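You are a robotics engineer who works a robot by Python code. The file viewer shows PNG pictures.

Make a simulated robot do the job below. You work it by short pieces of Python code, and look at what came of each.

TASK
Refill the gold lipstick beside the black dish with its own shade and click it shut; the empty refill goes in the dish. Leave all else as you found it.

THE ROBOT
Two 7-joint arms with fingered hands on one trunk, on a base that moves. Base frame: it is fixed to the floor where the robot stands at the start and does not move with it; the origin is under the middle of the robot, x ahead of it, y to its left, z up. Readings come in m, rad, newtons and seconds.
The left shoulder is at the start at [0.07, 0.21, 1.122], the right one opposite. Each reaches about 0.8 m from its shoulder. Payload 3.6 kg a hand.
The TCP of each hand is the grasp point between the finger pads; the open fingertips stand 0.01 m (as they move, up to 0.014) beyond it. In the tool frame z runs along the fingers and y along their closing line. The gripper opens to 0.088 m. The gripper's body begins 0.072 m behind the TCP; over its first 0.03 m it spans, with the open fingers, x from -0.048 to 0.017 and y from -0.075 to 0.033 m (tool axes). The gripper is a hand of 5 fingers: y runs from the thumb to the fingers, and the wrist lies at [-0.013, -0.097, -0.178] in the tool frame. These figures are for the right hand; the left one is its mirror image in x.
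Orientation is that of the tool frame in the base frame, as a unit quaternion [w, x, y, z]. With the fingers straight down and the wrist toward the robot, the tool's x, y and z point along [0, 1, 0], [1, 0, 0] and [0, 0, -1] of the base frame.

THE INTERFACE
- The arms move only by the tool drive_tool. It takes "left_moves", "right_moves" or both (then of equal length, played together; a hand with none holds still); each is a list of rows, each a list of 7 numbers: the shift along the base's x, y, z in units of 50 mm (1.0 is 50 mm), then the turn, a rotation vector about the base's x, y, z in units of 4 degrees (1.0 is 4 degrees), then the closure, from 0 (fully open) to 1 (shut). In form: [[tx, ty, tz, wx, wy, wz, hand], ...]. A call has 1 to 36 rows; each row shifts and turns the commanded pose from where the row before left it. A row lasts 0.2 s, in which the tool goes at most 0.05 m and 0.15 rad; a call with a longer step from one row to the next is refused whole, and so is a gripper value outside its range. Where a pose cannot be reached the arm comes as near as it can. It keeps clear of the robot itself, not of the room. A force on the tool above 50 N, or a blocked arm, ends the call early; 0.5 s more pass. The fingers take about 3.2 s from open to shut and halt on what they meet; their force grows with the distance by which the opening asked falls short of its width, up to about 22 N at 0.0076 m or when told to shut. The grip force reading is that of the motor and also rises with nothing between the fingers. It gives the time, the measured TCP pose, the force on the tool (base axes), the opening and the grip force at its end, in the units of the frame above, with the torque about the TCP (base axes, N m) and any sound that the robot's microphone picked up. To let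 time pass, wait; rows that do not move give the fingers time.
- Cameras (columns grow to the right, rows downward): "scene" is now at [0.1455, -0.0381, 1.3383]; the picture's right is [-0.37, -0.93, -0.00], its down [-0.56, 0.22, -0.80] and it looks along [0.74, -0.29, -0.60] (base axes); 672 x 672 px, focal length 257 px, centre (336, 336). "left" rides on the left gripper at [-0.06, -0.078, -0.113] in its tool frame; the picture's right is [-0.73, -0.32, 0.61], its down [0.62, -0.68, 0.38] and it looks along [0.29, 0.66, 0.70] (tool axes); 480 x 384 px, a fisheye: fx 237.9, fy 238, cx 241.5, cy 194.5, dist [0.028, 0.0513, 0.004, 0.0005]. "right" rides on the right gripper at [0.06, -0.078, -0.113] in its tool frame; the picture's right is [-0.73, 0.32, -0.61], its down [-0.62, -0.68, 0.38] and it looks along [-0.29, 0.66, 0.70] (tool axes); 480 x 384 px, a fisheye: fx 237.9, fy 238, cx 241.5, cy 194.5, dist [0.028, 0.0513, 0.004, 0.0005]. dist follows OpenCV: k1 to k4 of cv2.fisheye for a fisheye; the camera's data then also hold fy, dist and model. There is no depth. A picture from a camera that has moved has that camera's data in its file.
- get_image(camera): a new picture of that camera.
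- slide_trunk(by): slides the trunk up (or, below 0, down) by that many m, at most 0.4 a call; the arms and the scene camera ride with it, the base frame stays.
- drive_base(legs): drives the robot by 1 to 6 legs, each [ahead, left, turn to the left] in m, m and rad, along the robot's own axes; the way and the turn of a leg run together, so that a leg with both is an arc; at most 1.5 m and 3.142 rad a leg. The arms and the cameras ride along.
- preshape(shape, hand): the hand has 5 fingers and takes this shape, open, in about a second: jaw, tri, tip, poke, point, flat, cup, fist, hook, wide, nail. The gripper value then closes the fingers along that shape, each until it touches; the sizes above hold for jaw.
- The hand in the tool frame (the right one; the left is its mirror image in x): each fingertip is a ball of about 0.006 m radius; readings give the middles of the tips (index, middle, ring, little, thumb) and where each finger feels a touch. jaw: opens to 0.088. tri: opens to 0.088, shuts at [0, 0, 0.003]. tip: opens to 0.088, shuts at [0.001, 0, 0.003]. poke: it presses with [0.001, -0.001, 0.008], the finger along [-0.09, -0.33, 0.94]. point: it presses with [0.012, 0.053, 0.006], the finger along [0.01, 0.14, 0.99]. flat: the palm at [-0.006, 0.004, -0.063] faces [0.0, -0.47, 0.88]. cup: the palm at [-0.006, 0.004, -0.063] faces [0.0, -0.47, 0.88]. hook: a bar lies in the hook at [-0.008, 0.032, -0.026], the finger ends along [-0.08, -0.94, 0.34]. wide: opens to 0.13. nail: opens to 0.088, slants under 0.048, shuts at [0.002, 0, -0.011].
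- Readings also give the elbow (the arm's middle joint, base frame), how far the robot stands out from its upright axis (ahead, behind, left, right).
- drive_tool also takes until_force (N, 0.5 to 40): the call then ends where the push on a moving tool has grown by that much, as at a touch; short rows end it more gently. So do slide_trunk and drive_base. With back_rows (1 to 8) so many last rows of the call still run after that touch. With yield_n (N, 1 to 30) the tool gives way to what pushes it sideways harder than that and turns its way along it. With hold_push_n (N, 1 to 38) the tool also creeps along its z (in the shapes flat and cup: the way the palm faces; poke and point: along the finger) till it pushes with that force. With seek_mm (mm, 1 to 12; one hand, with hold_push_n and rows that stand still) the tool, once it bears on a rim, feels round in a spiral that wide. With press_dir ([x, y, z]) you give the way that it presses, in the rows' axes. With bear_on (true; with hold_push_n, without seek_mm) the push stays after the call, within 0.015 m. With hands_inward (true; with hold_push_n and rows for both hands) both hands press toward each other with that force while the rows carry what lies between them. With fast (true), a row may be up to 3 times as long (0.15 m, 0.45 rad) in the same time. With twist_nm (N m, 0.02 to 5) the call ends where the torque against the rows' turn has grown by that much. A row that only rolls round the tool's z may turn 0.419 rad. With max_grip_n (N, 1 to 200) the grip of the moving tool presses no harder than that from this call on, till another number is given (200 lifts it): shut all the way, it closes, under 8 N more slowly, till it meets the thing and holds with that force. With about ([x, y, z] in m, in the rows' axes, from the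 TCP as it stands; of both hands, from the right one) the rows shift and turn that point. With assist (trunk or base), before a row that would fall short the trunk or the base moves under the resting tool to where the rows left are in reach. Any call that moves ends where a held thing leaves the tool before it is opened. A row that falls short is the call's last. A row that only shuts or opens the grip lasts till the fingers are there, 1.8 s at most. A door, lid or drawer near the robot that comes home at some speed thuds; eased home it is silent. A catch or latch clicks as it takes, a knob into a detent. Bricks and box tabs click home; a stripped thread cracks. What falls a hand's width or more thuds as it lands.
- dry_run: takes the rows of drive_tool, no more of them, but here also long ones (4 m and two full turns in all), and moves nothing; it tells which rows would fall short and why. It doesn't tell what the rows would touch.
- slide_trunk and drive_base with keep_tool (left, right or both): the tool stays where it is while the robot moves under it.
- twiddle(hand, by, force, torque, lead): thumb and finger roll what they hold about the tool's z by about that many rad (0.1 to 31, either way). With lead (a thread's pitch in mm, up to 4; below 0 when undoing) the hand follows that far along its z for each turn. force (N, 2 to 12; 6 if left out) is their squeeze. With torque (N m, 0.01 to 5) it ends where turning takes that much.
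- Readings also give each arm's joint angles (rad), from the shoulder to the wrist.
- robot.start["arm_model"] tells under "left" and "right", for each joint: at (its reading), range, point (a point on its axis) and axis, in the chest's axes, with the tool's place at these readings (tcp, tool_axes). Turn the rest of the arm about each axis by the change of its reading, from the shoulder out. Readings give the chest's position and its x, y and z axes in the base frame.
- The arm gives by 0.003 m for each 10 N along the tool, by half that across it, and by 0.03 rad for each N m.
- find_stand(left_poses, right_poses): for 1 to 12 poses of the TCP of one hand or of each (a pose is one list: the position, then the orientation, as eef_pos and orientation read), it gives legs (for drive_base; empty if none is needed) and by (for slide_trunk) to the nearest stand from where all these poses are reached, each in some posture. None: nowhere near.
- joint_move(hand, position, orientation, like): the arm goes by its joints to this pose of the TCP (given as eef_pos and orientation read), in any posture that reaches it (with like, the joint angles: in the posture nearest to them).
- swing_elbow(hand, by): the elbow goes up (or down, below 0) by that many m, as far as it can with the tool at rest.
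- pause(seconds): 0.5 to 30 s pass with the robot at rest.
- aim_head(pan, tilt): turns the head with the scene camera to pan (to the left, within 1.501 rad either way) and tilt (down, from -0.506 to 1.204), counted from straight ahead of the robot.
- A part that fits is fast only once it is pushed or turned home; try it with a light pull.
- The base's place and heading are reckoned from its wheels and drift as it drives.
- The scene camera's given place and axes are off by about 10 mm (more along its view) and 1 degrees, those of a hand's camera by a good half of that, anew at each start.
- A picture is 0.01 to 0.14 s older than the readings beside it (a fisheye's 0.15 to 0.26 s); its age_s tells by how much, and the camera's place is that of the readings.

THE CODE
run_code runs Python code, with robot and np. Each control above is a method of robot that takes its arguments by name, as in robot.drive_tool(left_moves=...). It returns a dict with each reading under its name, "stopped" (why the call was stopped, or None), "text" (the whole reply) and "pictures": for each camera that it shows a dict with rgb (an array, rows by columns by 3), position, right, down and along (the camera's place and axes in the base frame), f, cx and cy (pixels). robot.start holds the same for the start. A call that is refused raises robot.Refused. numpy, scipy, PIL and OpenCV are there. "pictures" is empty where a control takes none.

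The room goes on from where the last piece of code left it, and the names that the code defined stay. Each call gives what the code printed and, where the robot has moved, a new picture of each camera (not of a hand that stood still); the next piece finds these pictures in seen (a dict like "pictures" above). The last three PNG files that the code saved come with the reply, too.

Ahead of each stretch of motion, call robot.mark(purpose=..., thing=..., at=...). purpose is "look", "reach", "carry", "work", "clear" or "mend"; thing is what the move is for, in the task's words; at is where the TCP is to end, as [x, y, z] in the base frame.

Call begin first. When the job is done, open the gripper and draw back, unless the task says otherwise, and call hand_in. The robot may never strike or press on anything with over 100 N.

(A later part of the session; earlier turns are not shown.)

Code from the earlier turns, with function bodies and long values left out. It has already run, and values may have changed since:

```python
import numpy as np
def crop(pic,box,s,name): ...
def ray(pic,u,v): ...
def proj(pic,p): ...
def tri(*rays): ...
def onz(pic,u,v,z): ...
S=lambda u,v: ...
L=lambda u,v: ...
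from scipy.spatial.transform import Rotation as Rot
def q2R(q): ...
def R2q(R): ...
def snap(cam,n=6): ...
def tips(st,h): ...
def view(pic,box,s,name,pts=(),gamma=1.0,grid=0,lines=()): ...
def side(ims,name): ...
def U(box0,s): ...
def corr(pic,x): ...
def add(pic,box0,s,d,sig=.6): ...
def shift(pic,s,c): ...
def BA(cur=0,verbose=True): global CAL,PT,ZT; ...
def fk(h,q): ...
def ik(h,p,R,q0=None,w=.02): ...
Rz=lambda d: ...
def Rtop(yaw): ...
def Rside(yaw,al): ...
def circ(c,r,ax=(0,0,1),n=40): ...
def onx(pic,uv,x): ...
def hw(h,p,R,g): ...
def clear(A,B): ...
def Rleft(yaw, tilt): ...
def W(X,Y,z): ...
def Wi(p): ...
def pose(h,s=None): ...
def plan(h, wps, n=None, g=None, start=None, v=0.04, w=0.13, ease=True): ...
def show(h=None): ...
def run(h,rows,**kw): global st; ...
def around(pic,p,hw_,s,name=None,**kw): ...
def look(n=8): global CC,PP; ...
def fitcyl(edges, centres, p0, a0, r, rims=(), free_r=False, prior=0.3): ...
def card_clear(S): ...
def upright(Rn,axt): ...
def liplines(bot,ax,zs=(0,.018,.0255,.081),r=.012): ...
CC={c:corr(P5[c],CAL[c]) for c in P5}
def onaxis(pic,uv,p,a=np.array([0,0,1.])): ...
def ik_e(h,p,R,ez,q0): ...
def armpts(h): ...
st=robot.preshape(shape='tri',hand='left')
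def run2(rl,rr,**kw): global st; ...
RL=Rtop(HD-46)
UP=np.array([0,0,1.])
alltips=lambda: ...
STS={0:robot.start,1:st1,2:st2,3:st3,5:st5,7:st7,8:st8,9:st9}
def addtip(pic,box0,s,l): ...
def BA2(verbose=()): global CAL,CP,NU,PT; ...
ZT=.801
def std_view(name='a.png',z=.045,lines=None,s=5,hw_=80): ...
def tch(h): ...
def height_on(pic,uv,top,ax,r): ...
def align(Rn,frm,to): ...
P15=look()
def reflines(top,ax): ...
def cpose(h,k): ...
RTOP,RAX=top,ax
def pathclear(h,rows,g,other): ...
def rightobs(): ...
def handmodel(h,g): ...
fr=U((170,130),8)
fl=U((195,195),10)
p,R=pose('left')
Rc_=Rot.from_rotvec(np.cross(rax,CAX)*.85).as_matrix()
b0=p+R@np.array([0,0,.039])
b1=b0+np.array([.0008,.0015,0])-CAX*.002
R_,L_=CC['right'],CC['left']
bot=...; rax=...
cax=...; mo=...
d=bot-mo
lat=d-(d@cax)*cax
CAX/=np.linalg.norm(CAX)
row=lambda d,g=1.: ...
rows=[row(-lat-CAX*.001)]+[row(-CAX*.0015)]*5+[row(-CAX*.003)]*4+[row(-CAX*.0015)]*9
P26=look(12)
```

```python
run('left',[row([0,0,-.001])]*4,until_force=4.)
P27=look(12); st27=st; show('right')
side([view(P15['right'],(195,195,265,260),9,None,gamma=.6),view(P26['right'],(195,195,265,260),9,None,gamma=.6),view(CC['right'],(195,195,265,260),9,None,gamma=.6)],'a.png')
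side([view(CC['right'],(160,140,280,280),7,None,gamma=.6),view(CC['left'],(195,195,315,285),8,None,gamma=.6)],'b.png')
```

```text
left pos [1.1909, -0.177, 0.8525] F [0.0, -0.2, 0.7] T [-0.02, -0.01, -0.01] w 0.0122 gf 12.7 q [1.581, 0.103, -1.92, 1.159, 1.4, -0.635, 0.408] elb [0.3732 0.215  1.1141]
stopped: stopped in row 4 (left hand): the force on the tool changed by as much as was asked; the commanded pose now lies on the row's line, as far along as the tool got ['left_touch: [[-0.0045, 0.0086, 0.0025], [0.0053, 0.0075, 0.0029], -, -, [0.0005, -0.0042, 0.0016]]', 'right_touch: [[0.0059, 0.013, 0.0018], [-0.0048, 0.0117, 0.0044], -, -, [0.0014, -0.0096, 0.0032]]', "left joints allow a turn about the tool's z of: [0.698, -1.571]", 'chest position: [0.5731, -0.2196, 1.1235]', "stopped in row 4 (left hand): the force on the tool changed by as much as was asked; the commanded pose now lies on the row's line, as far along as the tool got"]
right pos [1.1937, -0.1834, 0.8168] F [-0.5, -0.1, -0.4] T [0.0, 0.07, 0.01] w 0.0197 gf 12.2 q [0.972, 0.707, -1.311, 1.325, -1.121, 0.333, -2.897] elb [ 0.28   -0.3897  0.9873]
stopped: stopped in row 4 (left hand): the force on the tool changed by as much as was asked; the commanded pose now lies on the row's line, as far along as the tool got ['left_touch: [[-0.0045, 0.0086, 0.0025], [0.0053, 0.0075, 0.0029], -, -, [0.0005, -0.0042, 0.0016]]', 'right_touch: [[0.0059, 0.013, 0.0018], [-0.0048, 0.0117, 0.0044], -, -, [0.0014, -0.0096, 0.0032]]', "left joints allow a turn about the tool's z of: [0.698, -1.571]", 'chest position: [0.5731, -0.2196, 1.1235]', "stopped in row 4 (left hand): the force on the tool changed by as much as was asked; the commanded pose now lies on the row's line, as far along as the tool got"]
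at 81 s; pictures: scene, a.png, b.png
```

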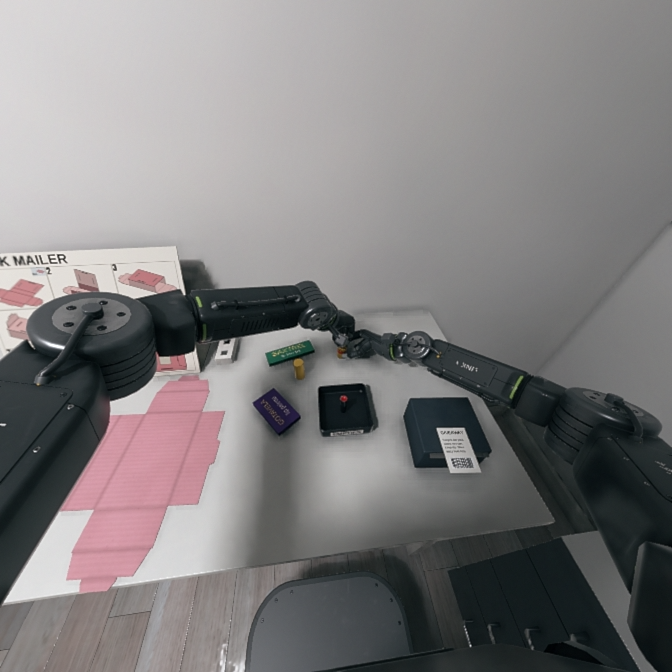

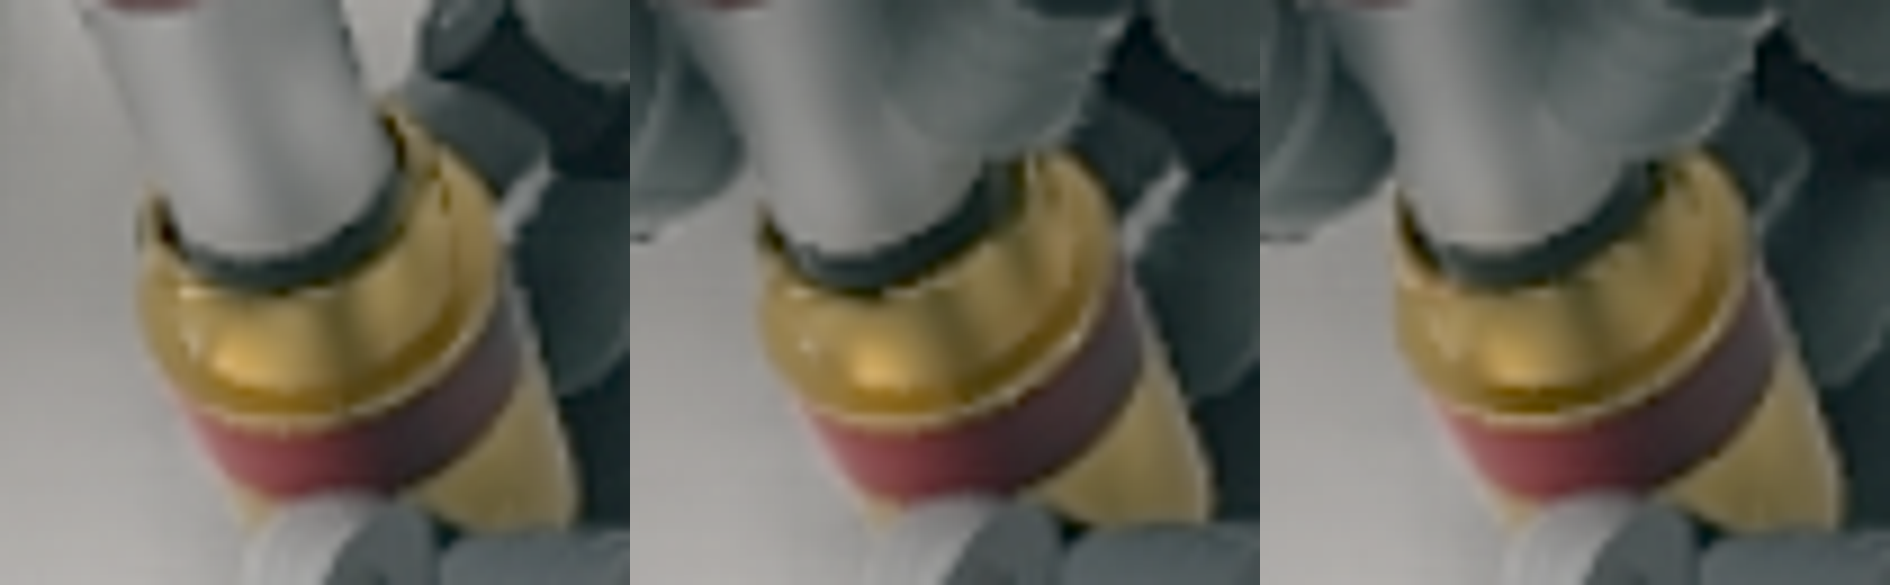

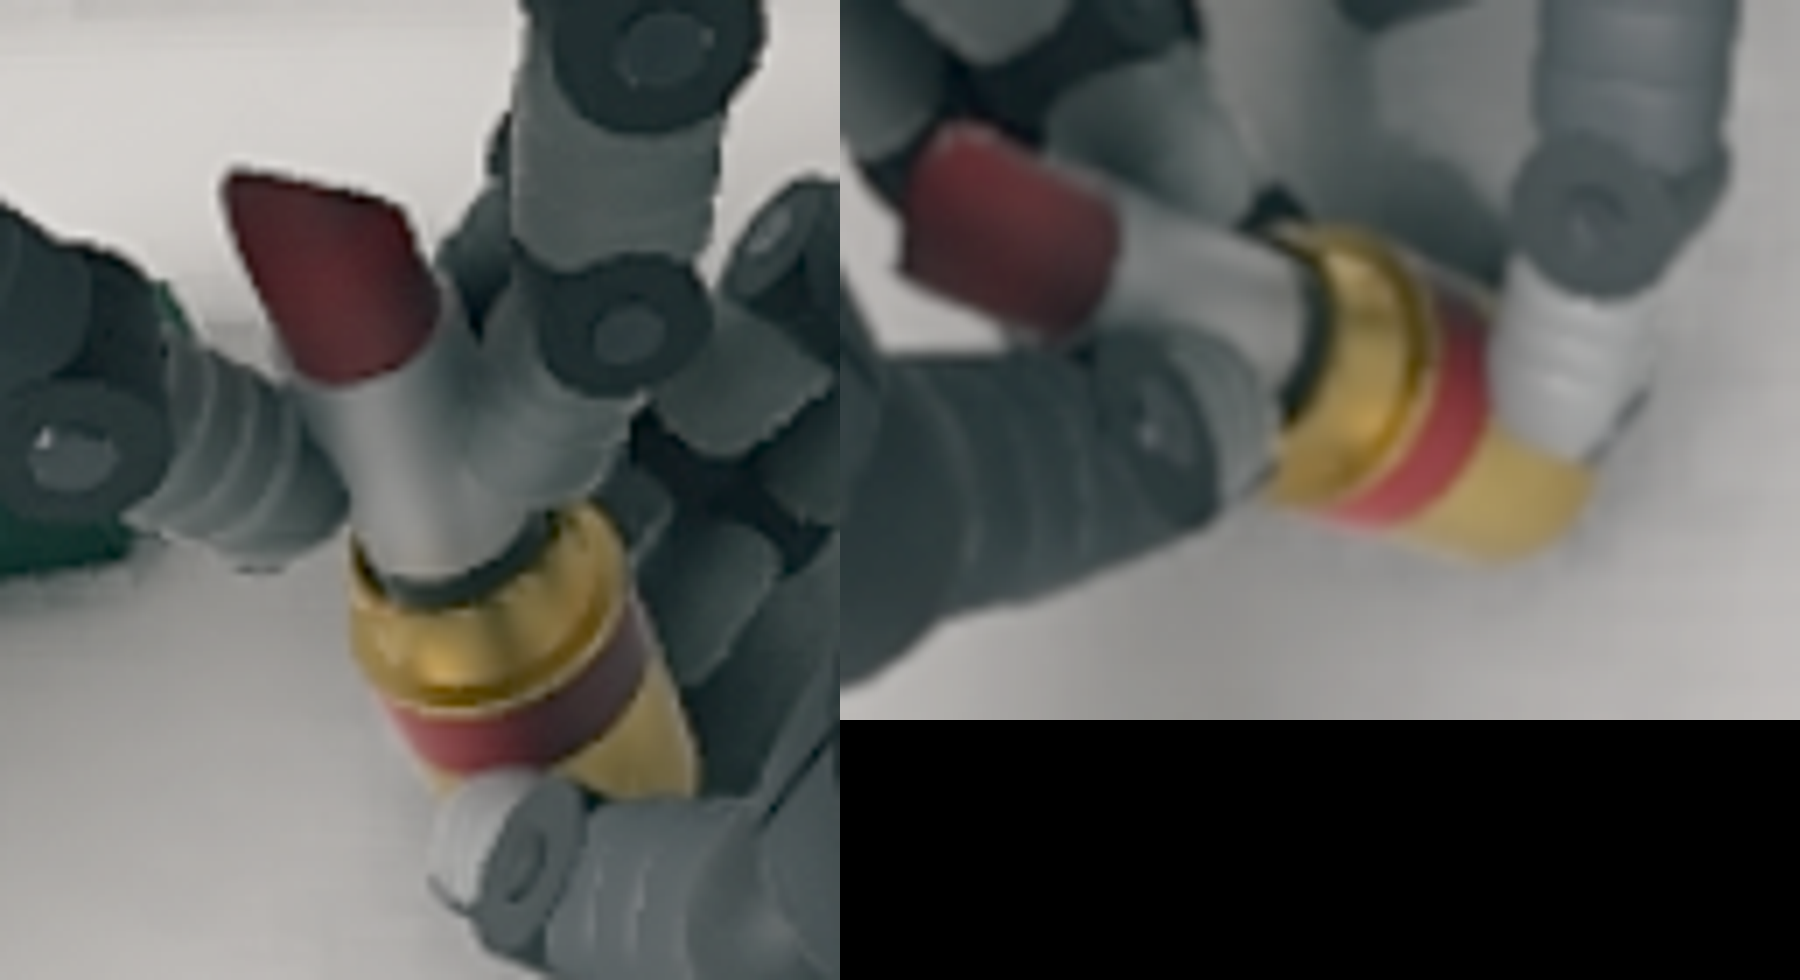

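```python
p,R=pose('left')
robot.mark(purpose='clear',thing='red refill',at=[float(a) for a in p+[0,0,.045]])
run('left',[row([0,0,0],g) for g in(.9,.82,.72,.6)])
P28=look(8); st28=st
side([view(CC['right'],(150,130,280,280),6,None,gamma=.6),view(CC['left'],(185,185,315,295),7,None,gamma=.6)],'c.png')
p,R=pose('left')
CAPP=np.array([1.1145,-0.0808,ZT])
pg=CAPP+[0,0,.0375]-RL@np.array([0,.002,0])
robot.mark(purpose='reach',thing='cap of the gold lipstick',at=[float(a) for a in pg])
rows=plan('left',[(p+[0,0,.042],RL),((p+pg)/2*[1,1,0]+[0,0,.9],RL,.5),(pg+[0,0,.036],RL,.48),(pg,RL,.52)],v=.025)
t=robot.dry_run(left_moves=rows)['text']; assert t.startswith('every row'),t
run('left',rows); print(pg)
P29=look(12); STS[29]=st
ls=liplines(CAPP,UP,(0,.053))
side([view(CC['left'],(175,172,315,312),6,None,gamma=.7,lines=ls,pts=tips(st,'left')[[0,1,4]]),view(CC['right'],(19,206,139,326),7,None,gamma=.7,lines=ls,pts=tips(st,'left')[[0,1,4]])],'a.png')
side([view(CC['right'],(175,145,275,280),8,None,gamma=.6),view(CC['left'],(180,55,265,145),11,None,gamma=.6)],'b.png')
```

```text
left pos [1.1908, -0.1774, 0.852] F [-0.4, 0.3, -0.3] T [0.02, 0.01, -0.02] w 0.0363 gf 0.1 q [1.581, 0.101, -1.92, 1.161, 1.398, -0.635, 0.412] elb [0.3754 0.2139 1.116 ]
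stopped: None ['left_mean force: [0.01, -0.04, 0.68]', 'right_mean force: [-0.48, 0.12, 0.52]', 'right_touch: [[0.0055, 0.0126, 0.0032], [-0.0045, 0.0116, 0.0053], -, -, [0.0006, -0.0099, 0.0033]]', "left joints allow a turn about the tool's z of: [0.698, -1.571]", 'chest position: [0.5733, -0.2196, 1.1236]']
left pos [1.1113, -0.0782, 0.8389] F [0.1, -0.8, 0.1] T [0.01, -0.04, -0.02] w 0.0421 gf 0.0 q [1.616, 0.51, -1.962, 1.627, 1.265, -0.602, 0.517] elb [0.3489 0.337  1.1244]
stopped: None ['right_touch: [[0.0058, 0.013, 0.0031], [-0.0042, 0.0121, 0.0048], -, -, [0.001, -0.0097, 0.0022]]', "left joints allow a turn about the tool's z of: [0.0, -2.094]", 'chest position: [0.5734, -0.2184, 1.1226]']
[ 1.1128 -0.0797  0.8385]
at 86 s; pictures: scene, left, c.png, a.png, b.png
```

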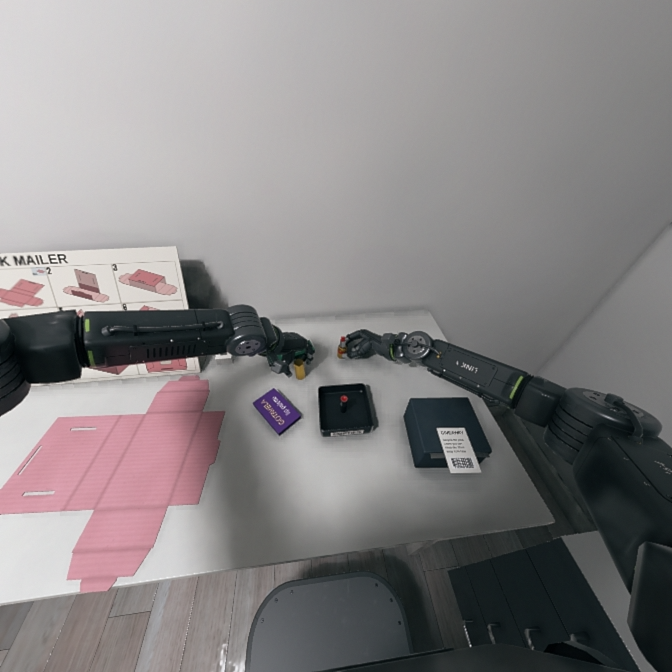

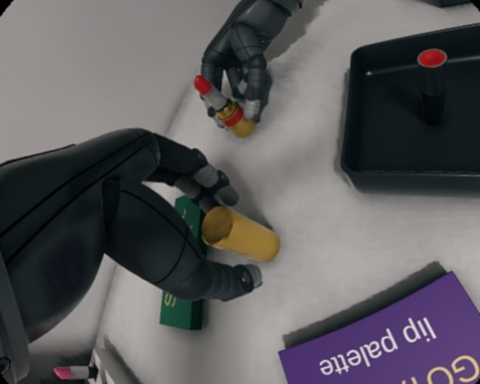

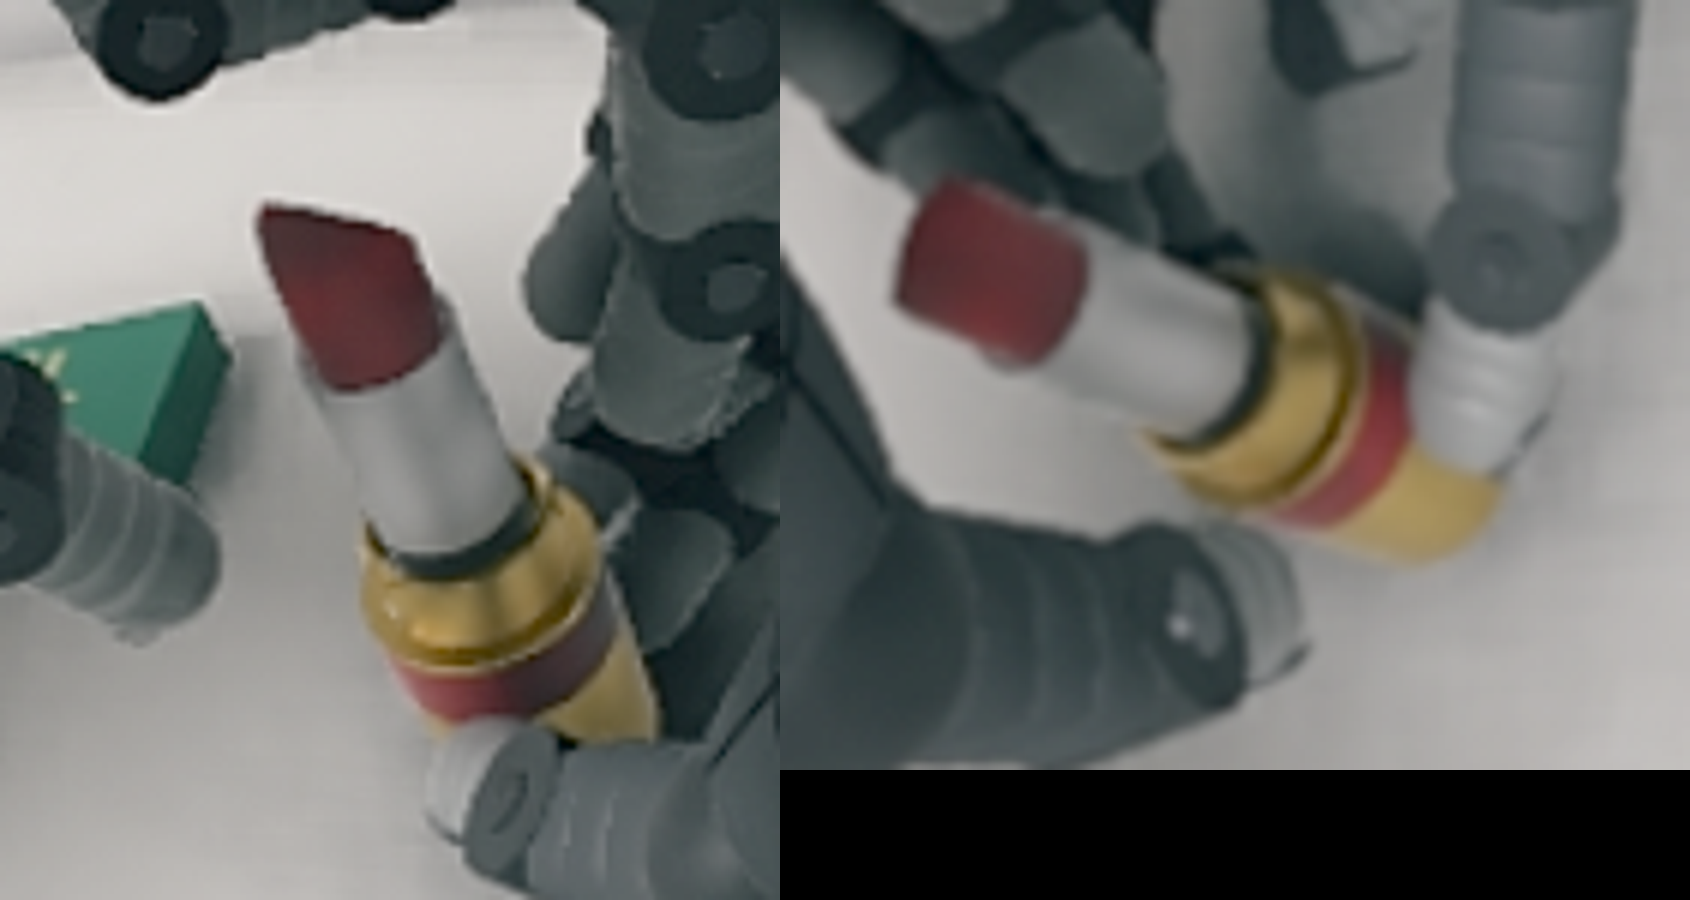

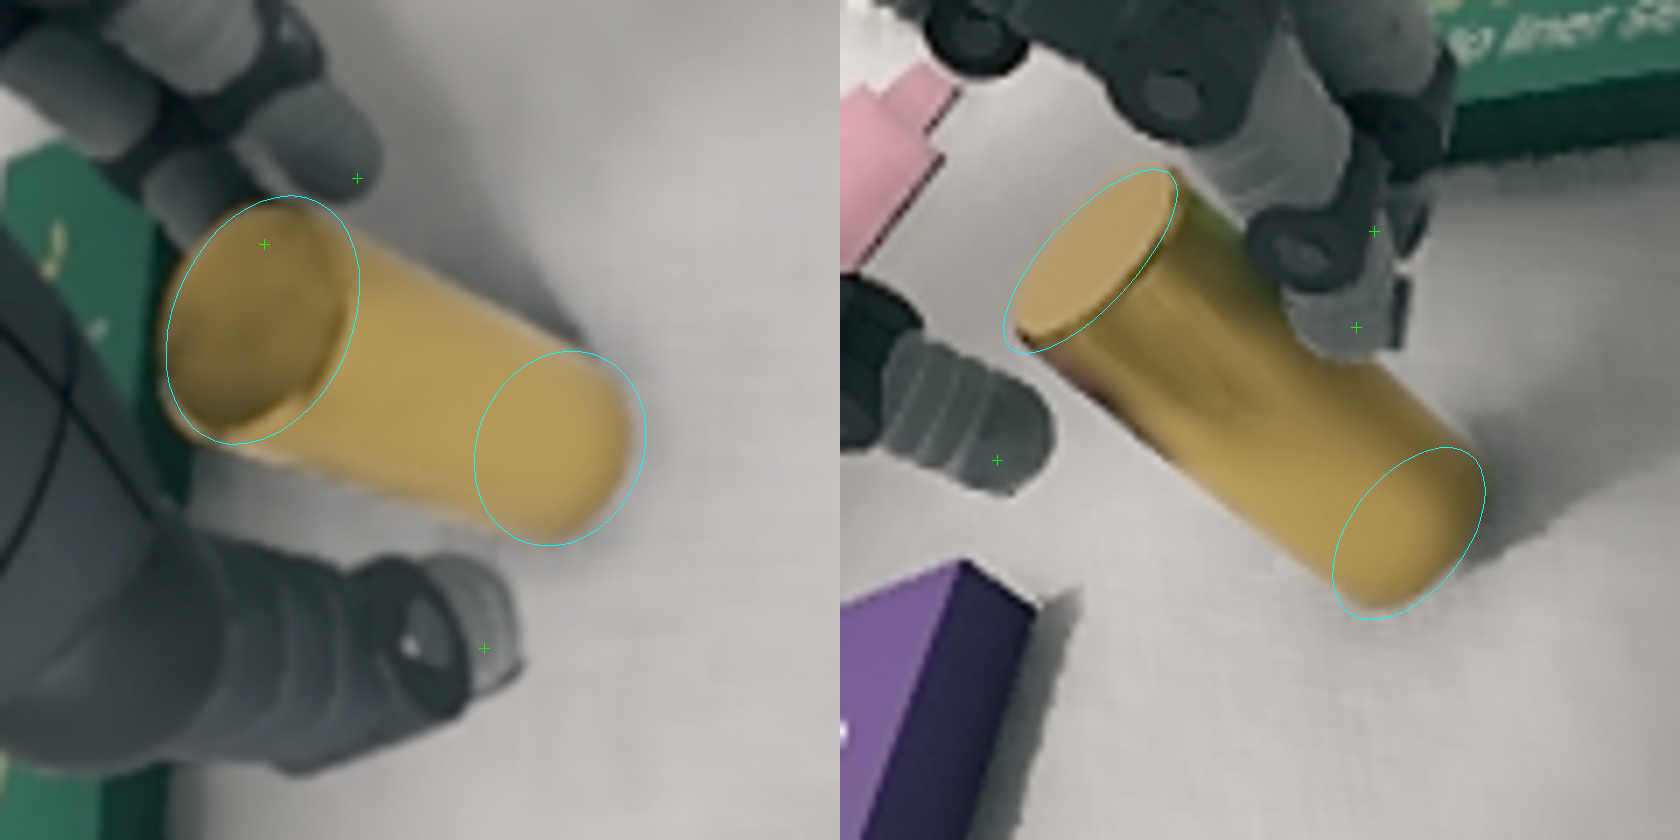

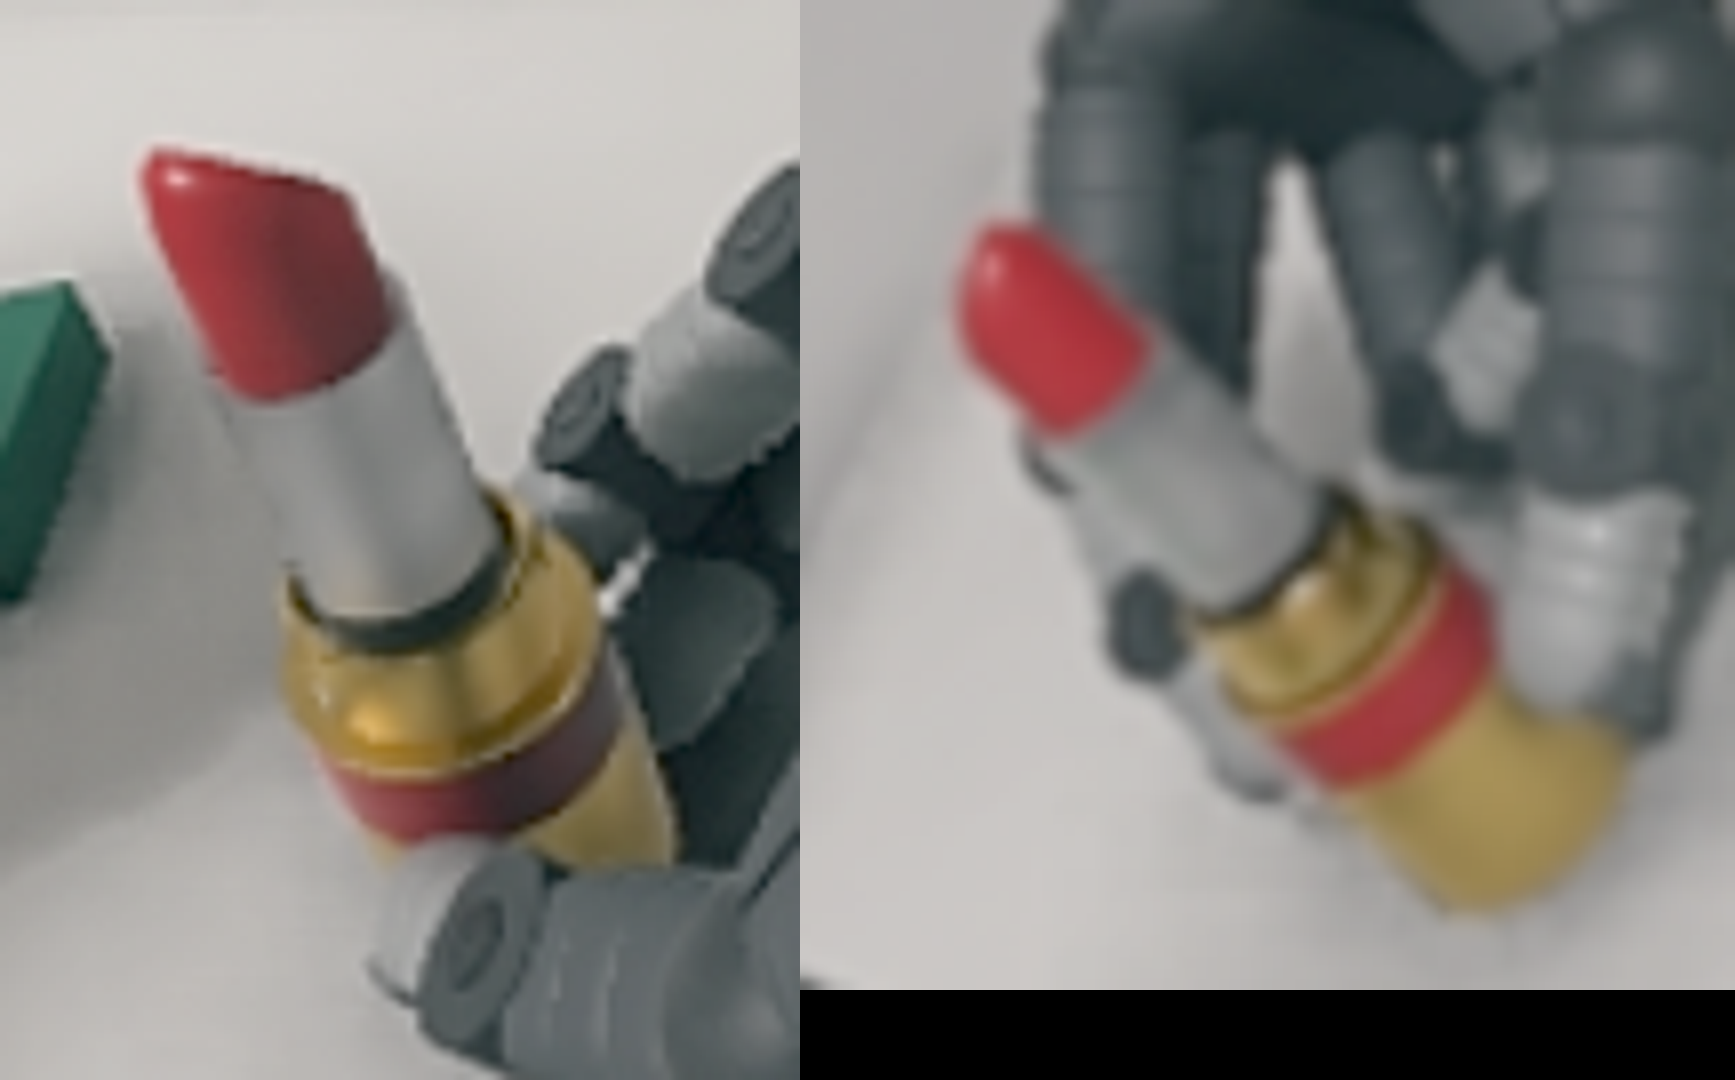

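```python
R_,L_=CC['right'],CC['left']; fr=U((175,145),8); fl=lambda u,v:U((180,55),11)(u-800,v)
stop,sax,rr=fitcyl([(R_,fr(205,370)),(R_,fr(290,545)),(R_,fr(408,290)),(R_,fr(478,475)),(L_,fl(1175,335)),(L_,fl(1250,410)),(L_,fl(1310,470)),(L_,fl(1075,475)),(L_,fl(1180,590)),
   (R_,fr(375,860),.012),(R_,fr(675,820),.012),(R_,fr(612,655),.012),(R_,fr(308,745),.012),(L_,fl(1420,890),.012),(L_,fl(1335,800),.012),(L_,fl(1465,565),.012)],[],RTOP,UP,.007,
   rims=[(R_,fr(*uv),0,.006) for uv in[(255,403),(320,388),(380,350)]]+[(L_,fl(1110,405),0,.006)],free_r=True)
tip_,e=tri(ray(R_,*fr(158,152)),ray(L_,*fl(985,232))); print('wax tip',tip_,e,(tip_-stop)@sax)
p,R=pose('left')
run('left',[row(R@[0,.0015,0],.6)]+[row([0,0,0],g) for g in(.67,.73,.78,1.,1.)],max_grip_n=20)
P30=look(12); st30=st
side([view(CC['left'],(175,172,315,312),6,None,gamma=.7,lines=ls,pts=tips(st,'left')[[0,1,4]]),view(CC['right'],(19,206,139,326),7,None,gamma=.7,lines=ls,pts=tips(st,'left')[[0,1,4]])],'a.png')
```

```text
p [ 1.1942 -0.1791  0.8612] axis [-0.0003 -0.0429  0.9991] tilt 2.5 r 0.0069 sd [0.0002 0.0002 0.0003 0.0066 0.0063 0.0001] 
 res [-0.3 -0.3  0.1  0.1 -0.   0.1  0.3 -0.2  0.7 -0.2  0.3 -0.8  0.2 -0.1
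 -0.7 -0.8 -0.7  0.3  0.1  0.4]
wax tip [ 1.1898 -0.1795  0.8783] [0.00027009674098126755, 0.00027009674098150987] 0.017144682834604588
left pos [1.1152, -0.0784, 0.8377] F [-0.1, 0.7, -0.1] T [0.01, 0.0, -0.03] w 0.0195 gf 19.7 q [1.614, 0.506, -1.96, 1.618, 1.271, -0.6, 0.51] elb [0.3483 0.3368 1.1223]
stopped: None ['left_mean force: [0.05, 0.25, 0.16]', 'left_touch: [[-0.0064, 0.0123, 0.0032], [0.0049, 0.0129, 0.0043], -, -, [0.0004, -0.0093, 0.0024]]', 'right_mean force: [0.34, -0.01, 0.73]', 'right_touch: [[0.0065, 0.0133, 0.0031], [-0.0048, 0.0125, 0.004], -, -, [0.0009, -0.0095, 0.003]]', "left joints allow a turn about the tool's z of: [0.0, -2.094]", 'chest position: [0.5735, -0.2184, 1.1226]']
at 88 s; pictures: scene, left, a.png
```

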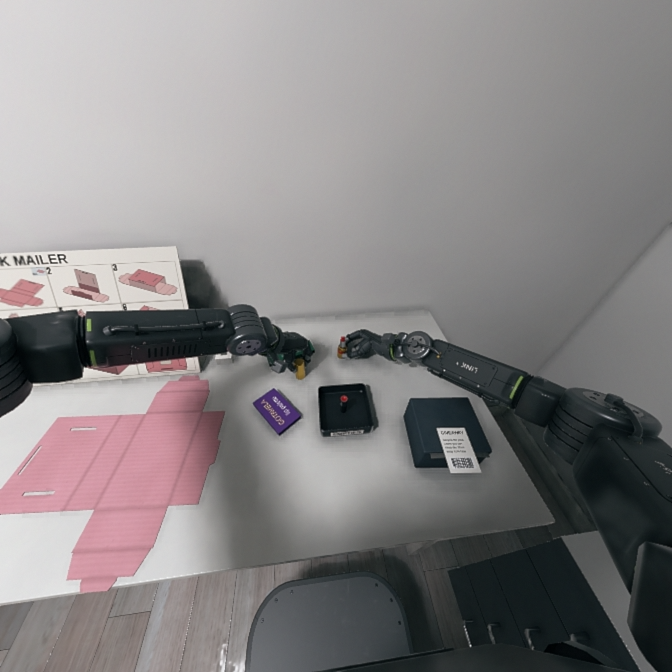

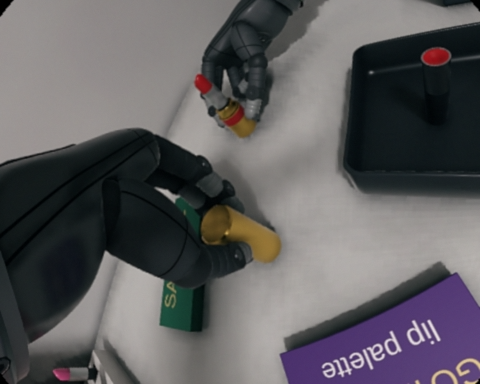

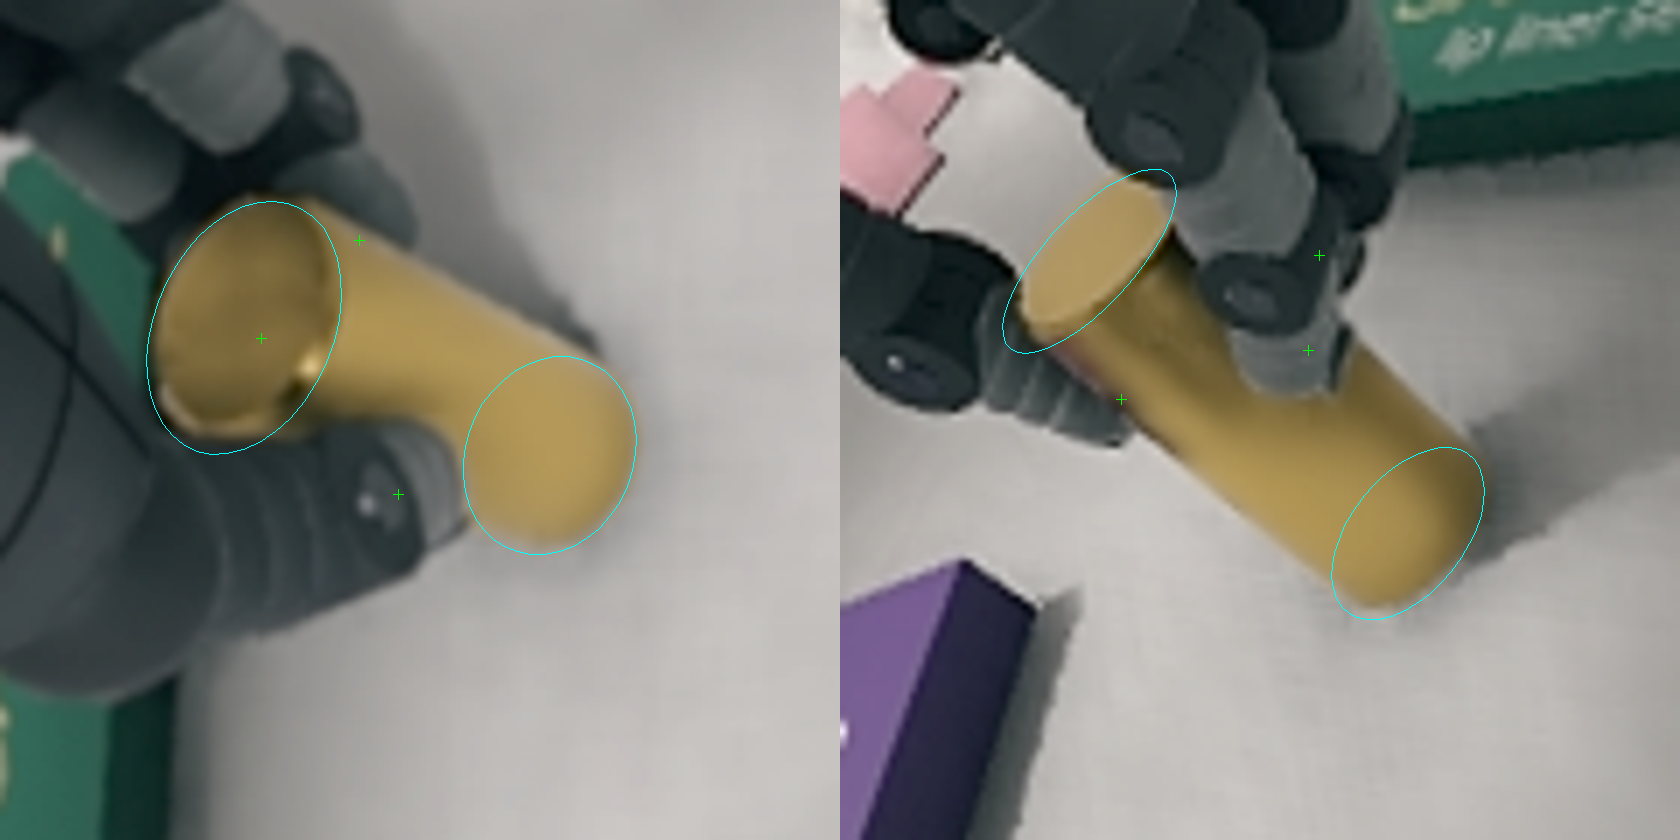

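```python
SAX=sax; STOP=stop
RL3=align(RL,UP,SAX)
ph_=STOP+SAX*(.0175+.007)-RL3@np.array([-.001,.002,.036])
p,R=pose('left')
rows=plan('left',[(p+[.003,-.004,.045],RL),((p+ph_)/2*[1,1,0]+[0,0,.93],RL3),(ph_+SAX*.012,RL3),(ph_,RL3)],v=.025)
pc_=pathclear('left',rows,.015,rightobs()); print(pc_)
t=robot.dry_run(left_moves=rows)['text']; assert t.startswith('every row') and min(pc_)>8,t
robot.mark(purpose='carry',thing='cap of the gold lipstick',at=[float(a) for a in ph_-SAX*.057])
run('left',rows); print(ph_)
P31=look(12); st31=st
view(CC['right'],(125,35,275,250),5.5,'a.png',gamma=.6)
view(CC['left'],(190,190,330,290),9,'b.png',gamma=.6)
view(CC['scene'],(325,305,365,365),16,'c.png',gamma=.6)
```

```text
[92, 100, 109, 110, 107, 95, 82, 65, 60, 53]
left pos [1.1916, -0.1809, 0.9221] F [0.9, -0.1, -0.4] T [0.03, -0.02, 0.0] w 0.0187 gf 19.7 q [1.682, 0.094, -1.831, 1.138, 1.571, -0.796, 0.288] elb [0.3757 0.2139 1.1493]
stopped: None ['left_touch: [[-0.0062, 0.0128, 0.0035], [0.0049, 0.0133, 0.0038], -, -, [0.0002, -0.009, 0.0019]]', 'right_touch: [[0.0056, 0.0126, 0.0029], [-0.0049, 0.0127, 0.0053], -, -, [0.0008, -0.0108, 0.0026]]', "left joints allow a turn about the tool's z of: [0.698, -1.396]", 'chest position: [0.5739, -0.2211, 1.1217]']
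[ 1.1931 -0.1798  0.9217]
at 91 s; pictures: scene, left, a.png, b.png, c.png
```

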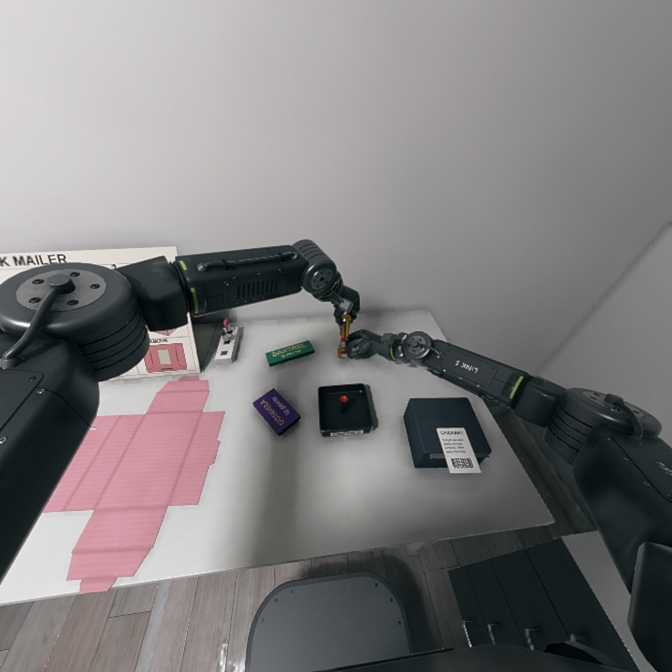

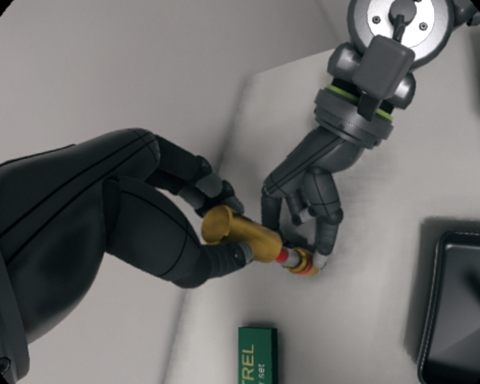

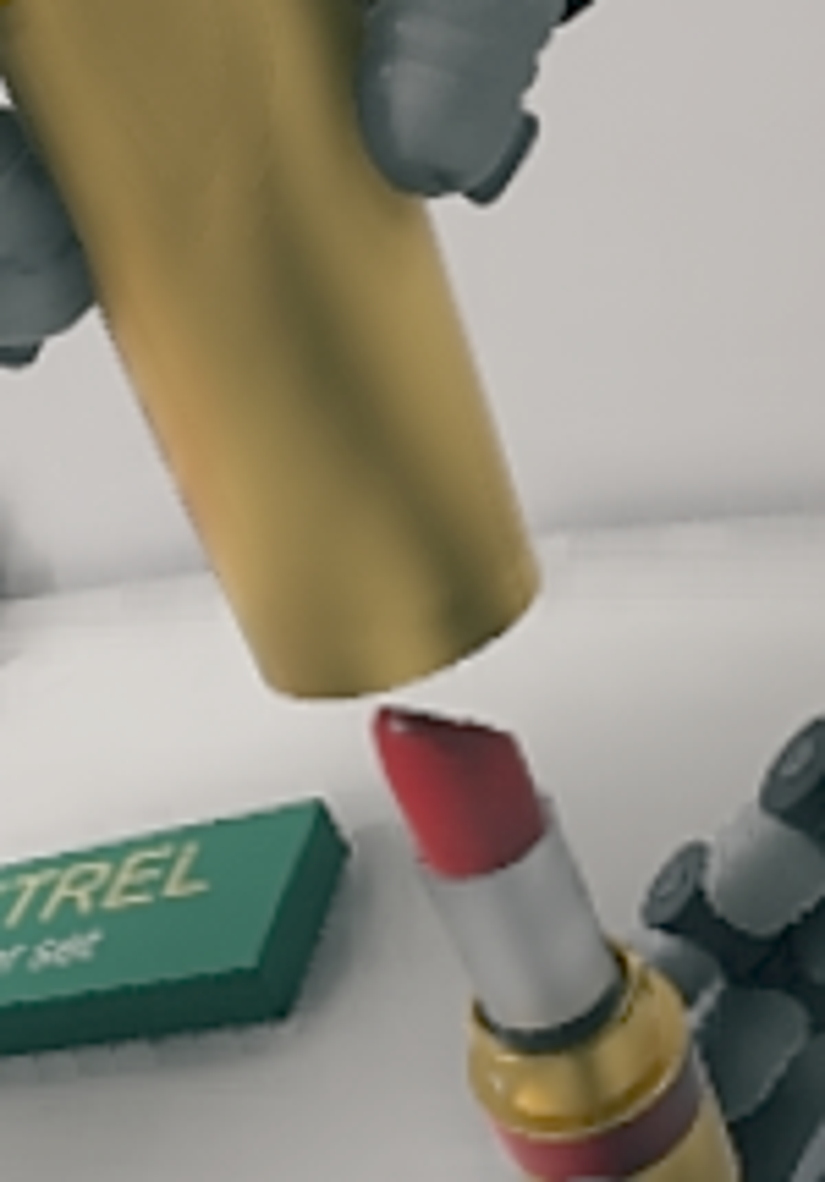

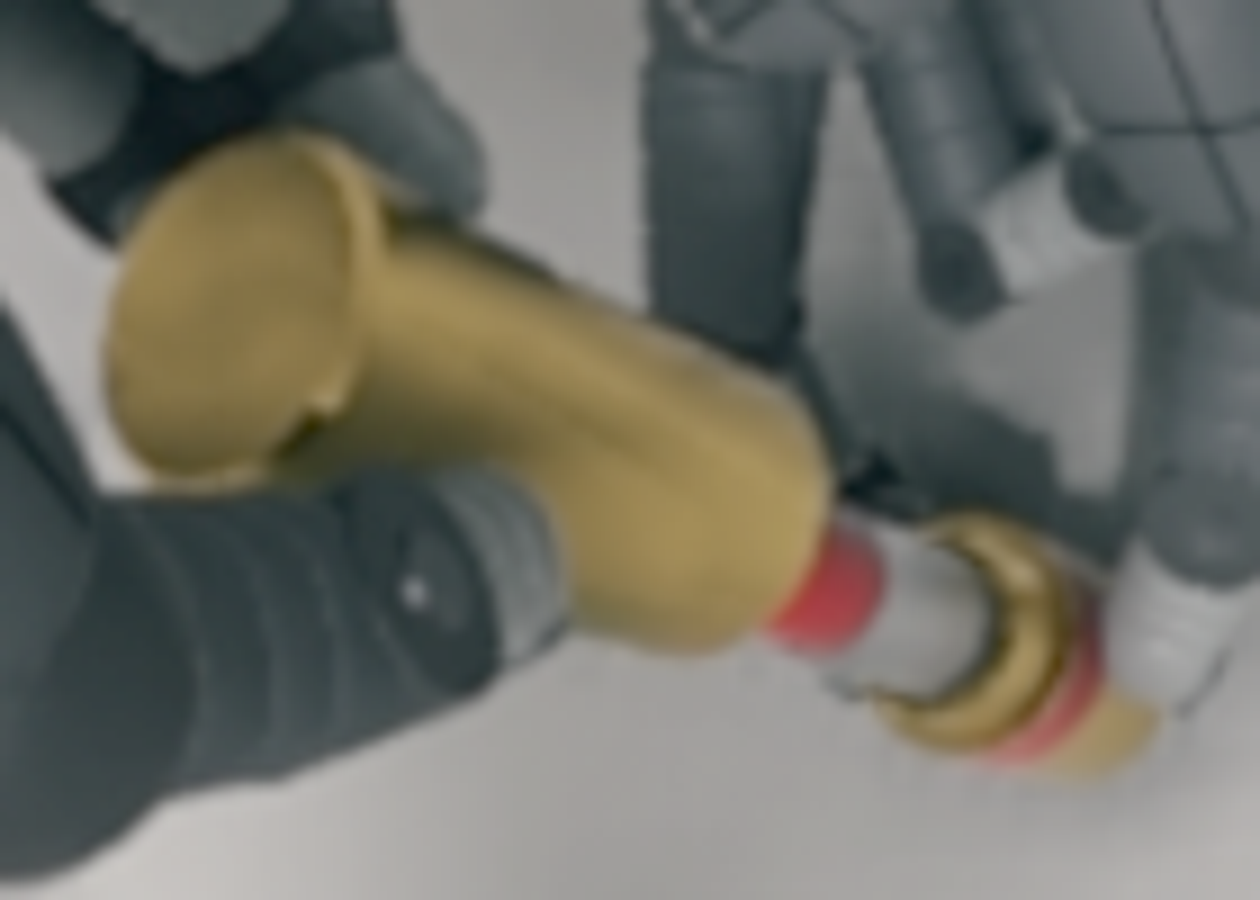

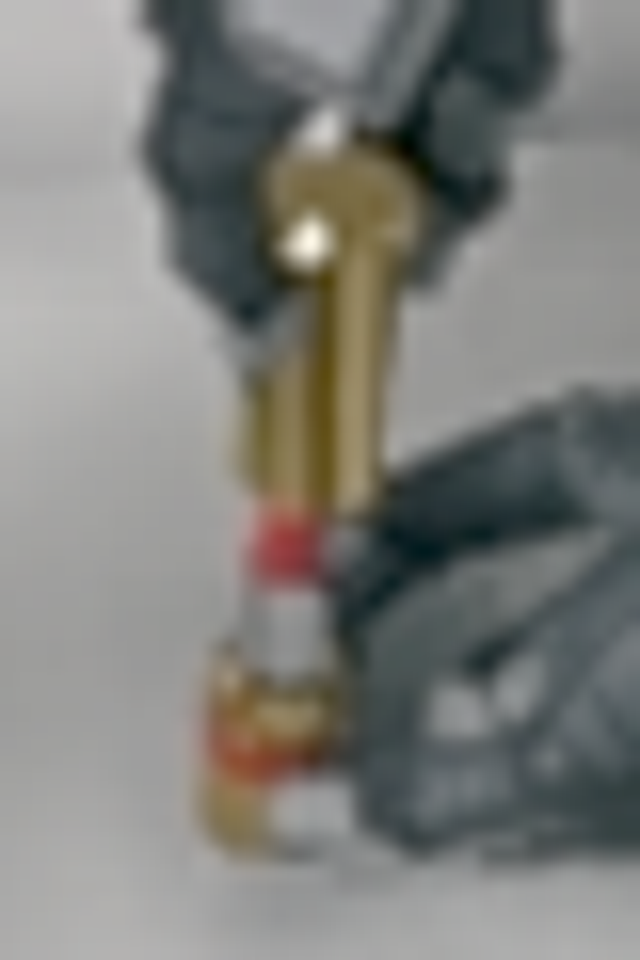

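```python
R_,L_=CC['right'],CC['left']; fr=U((125,35),5.5); fl=U((190,190),9)
cm,kax,rr=fitcyl([(R_,fr(10,90)),(R_,fr(105,318)),(R_,fr(185,510)),(R_,fr(255,665)),(R_,fr(428,205)),(R_,fr(488,400)),(R_,fr(535,555)),(L_,fl(550,275)),(L_,fl(650,322)),(L_,fl(750,366)),(L_,fl(590,630)),(L_,fl(630,644))],[(L_,fl(247,310),.0515)],STOP+SAX*.024,SAX,.012,
   rims=[(R_,fr(*uv),0,None) for uv in[(285,695),(340,699),(420,681),(490,643),(530,603)]]+[(L_,fl(*uv),0,None) for uv in[(700,654),(755,630),(810,565),(833,490),(815,425)]],free_r=True)
stop,sax,rr=fitcyl([(R_,fr(417,868)),(R_,fr(470,980)),(R_,fr(557,808)),(R_,fr(607,930)),(L_,fl(870,515)),(L_,fl(915,532)),(L_,fl(825,675)),(L_,fl(865,690)),
   (R_,fr(520,1180),.012),(R_,fr(738,1165),.012),(R_,fr(698,1050),.012),(R_,fr(485,1112),.012),(L_,fl(1060,778),.012),(L_,fl(975,760),.012),(L_,fl(1075,552),.012)],[],STOP,UP,.007,
   rims=[(R_,fr(*uv),0,.006) for uv in[(450,880),(495,869),(537,841)]]+[(L_,fl(*uv),0,.006) for uv in[(880,600),(850,645),(882,560)]],free_r=True)
AX=(sax+SAX)/2; AX/=np.linalg.norm(AX)
d=cm-stop; lat=d-(d@AX)*AX; print('gap',d@AX,'lateral',lat,'angle',np.degrees(np.cross(kax,AX)))
```

```text
p [ 1.1928 -0.1826  0.8854] axis [ 0.0242 -0.0507  0.9984] tilt 3.2 r 0.0118 sd [0.0002 0.0002 0.0001 0.006  0.0061 0.0001] 
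 res [-0.9 -1.  -0.5 -0.6  0.9  0.9  0.8 -1.4 -0.8  0.2 -0.   0.1 -3.6 -1.9
  1.6  1.8  1.3  1.3  0.7 -1.4 -2.1 -2.5 -2.9 -1.8]
p [ 1.1939 -0.1796  0.8609] axis [-0.0009 -0.0267  0.9996] tilt 1.5 r 0.0072 sd [0.0002 0.0002 0.0003 0.0071 0.0075 0.0001] 
 res [-1.3 -0.8  0.3  0.6  0.1  0.3  0.6  1.   0.4 -0.3  0.  -0.3 -0.1  0.
  0.1  0.6  1.2  0.4 -2.  -2.  -1.8]
gap 0.02456963709877411 lateral [-0.001  -0.0022 -0.0001] angle [-0.9103 -1.4215 -0.05  ]
at 91 s; pictures: none, as the robot has not moved
```

```python
p,R=pose('left')
Rc_=Rot.from_rotvec(np.cross(kax,AX)*.7).as_matrix()
b0=p+R@np.array([0,0,.036]); b1=b0+np.array([.001,.0019,0])-AX*.008
robot.mark(purpose='work',thing='cap onto the gold lipstick',at=[float(a) for a in p-AX*.057])
run('left',plan('left',[(b1+Rc_@(p-b0),Rc_@R)],n=3,ease=False)); print(b1+Rc_@(p-b0))
P32=look(12); st32=st
view(CC['right'],(125,35,275,250),5.5,'a.png',gamma=.6)
view(CC['left'],(190,190,330,290),9,'b.png',gamma=.6)
```

```text
left pos [1.1913, -0.1792, 0.9154] F [-0.6, -0.1, -0.6] T [0.02, 0.02, 0.01] w 0.0187 gf 19.6 q [1.669, 0.113, -1.838, 1.161, 1.543, -0.763, 0.305] elb [0.3744 0.2142 1.1432]
stopped: None ['left_touch: [[-0.0064, 0.0127, 0.0026], [0.005, 0.0133, 0.0038], -, -, [0.0009, -0.0096, 0.0022]]', 'right_touch: [[0.0056, 0.0131, 0.004], [-0.0061, 0.0113, 0.0051], -, -, [0.0016, -0.0103, 0.0036]]', "left joints allow a turn about the tool's z of: [0.698, -1.396]", 'chest position: [0.5739, -0.221, 1.1217]']
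[ 1.192  -0.1783  0.9141]
at 92 s; pictures: scene, left, a.png, b.png
```

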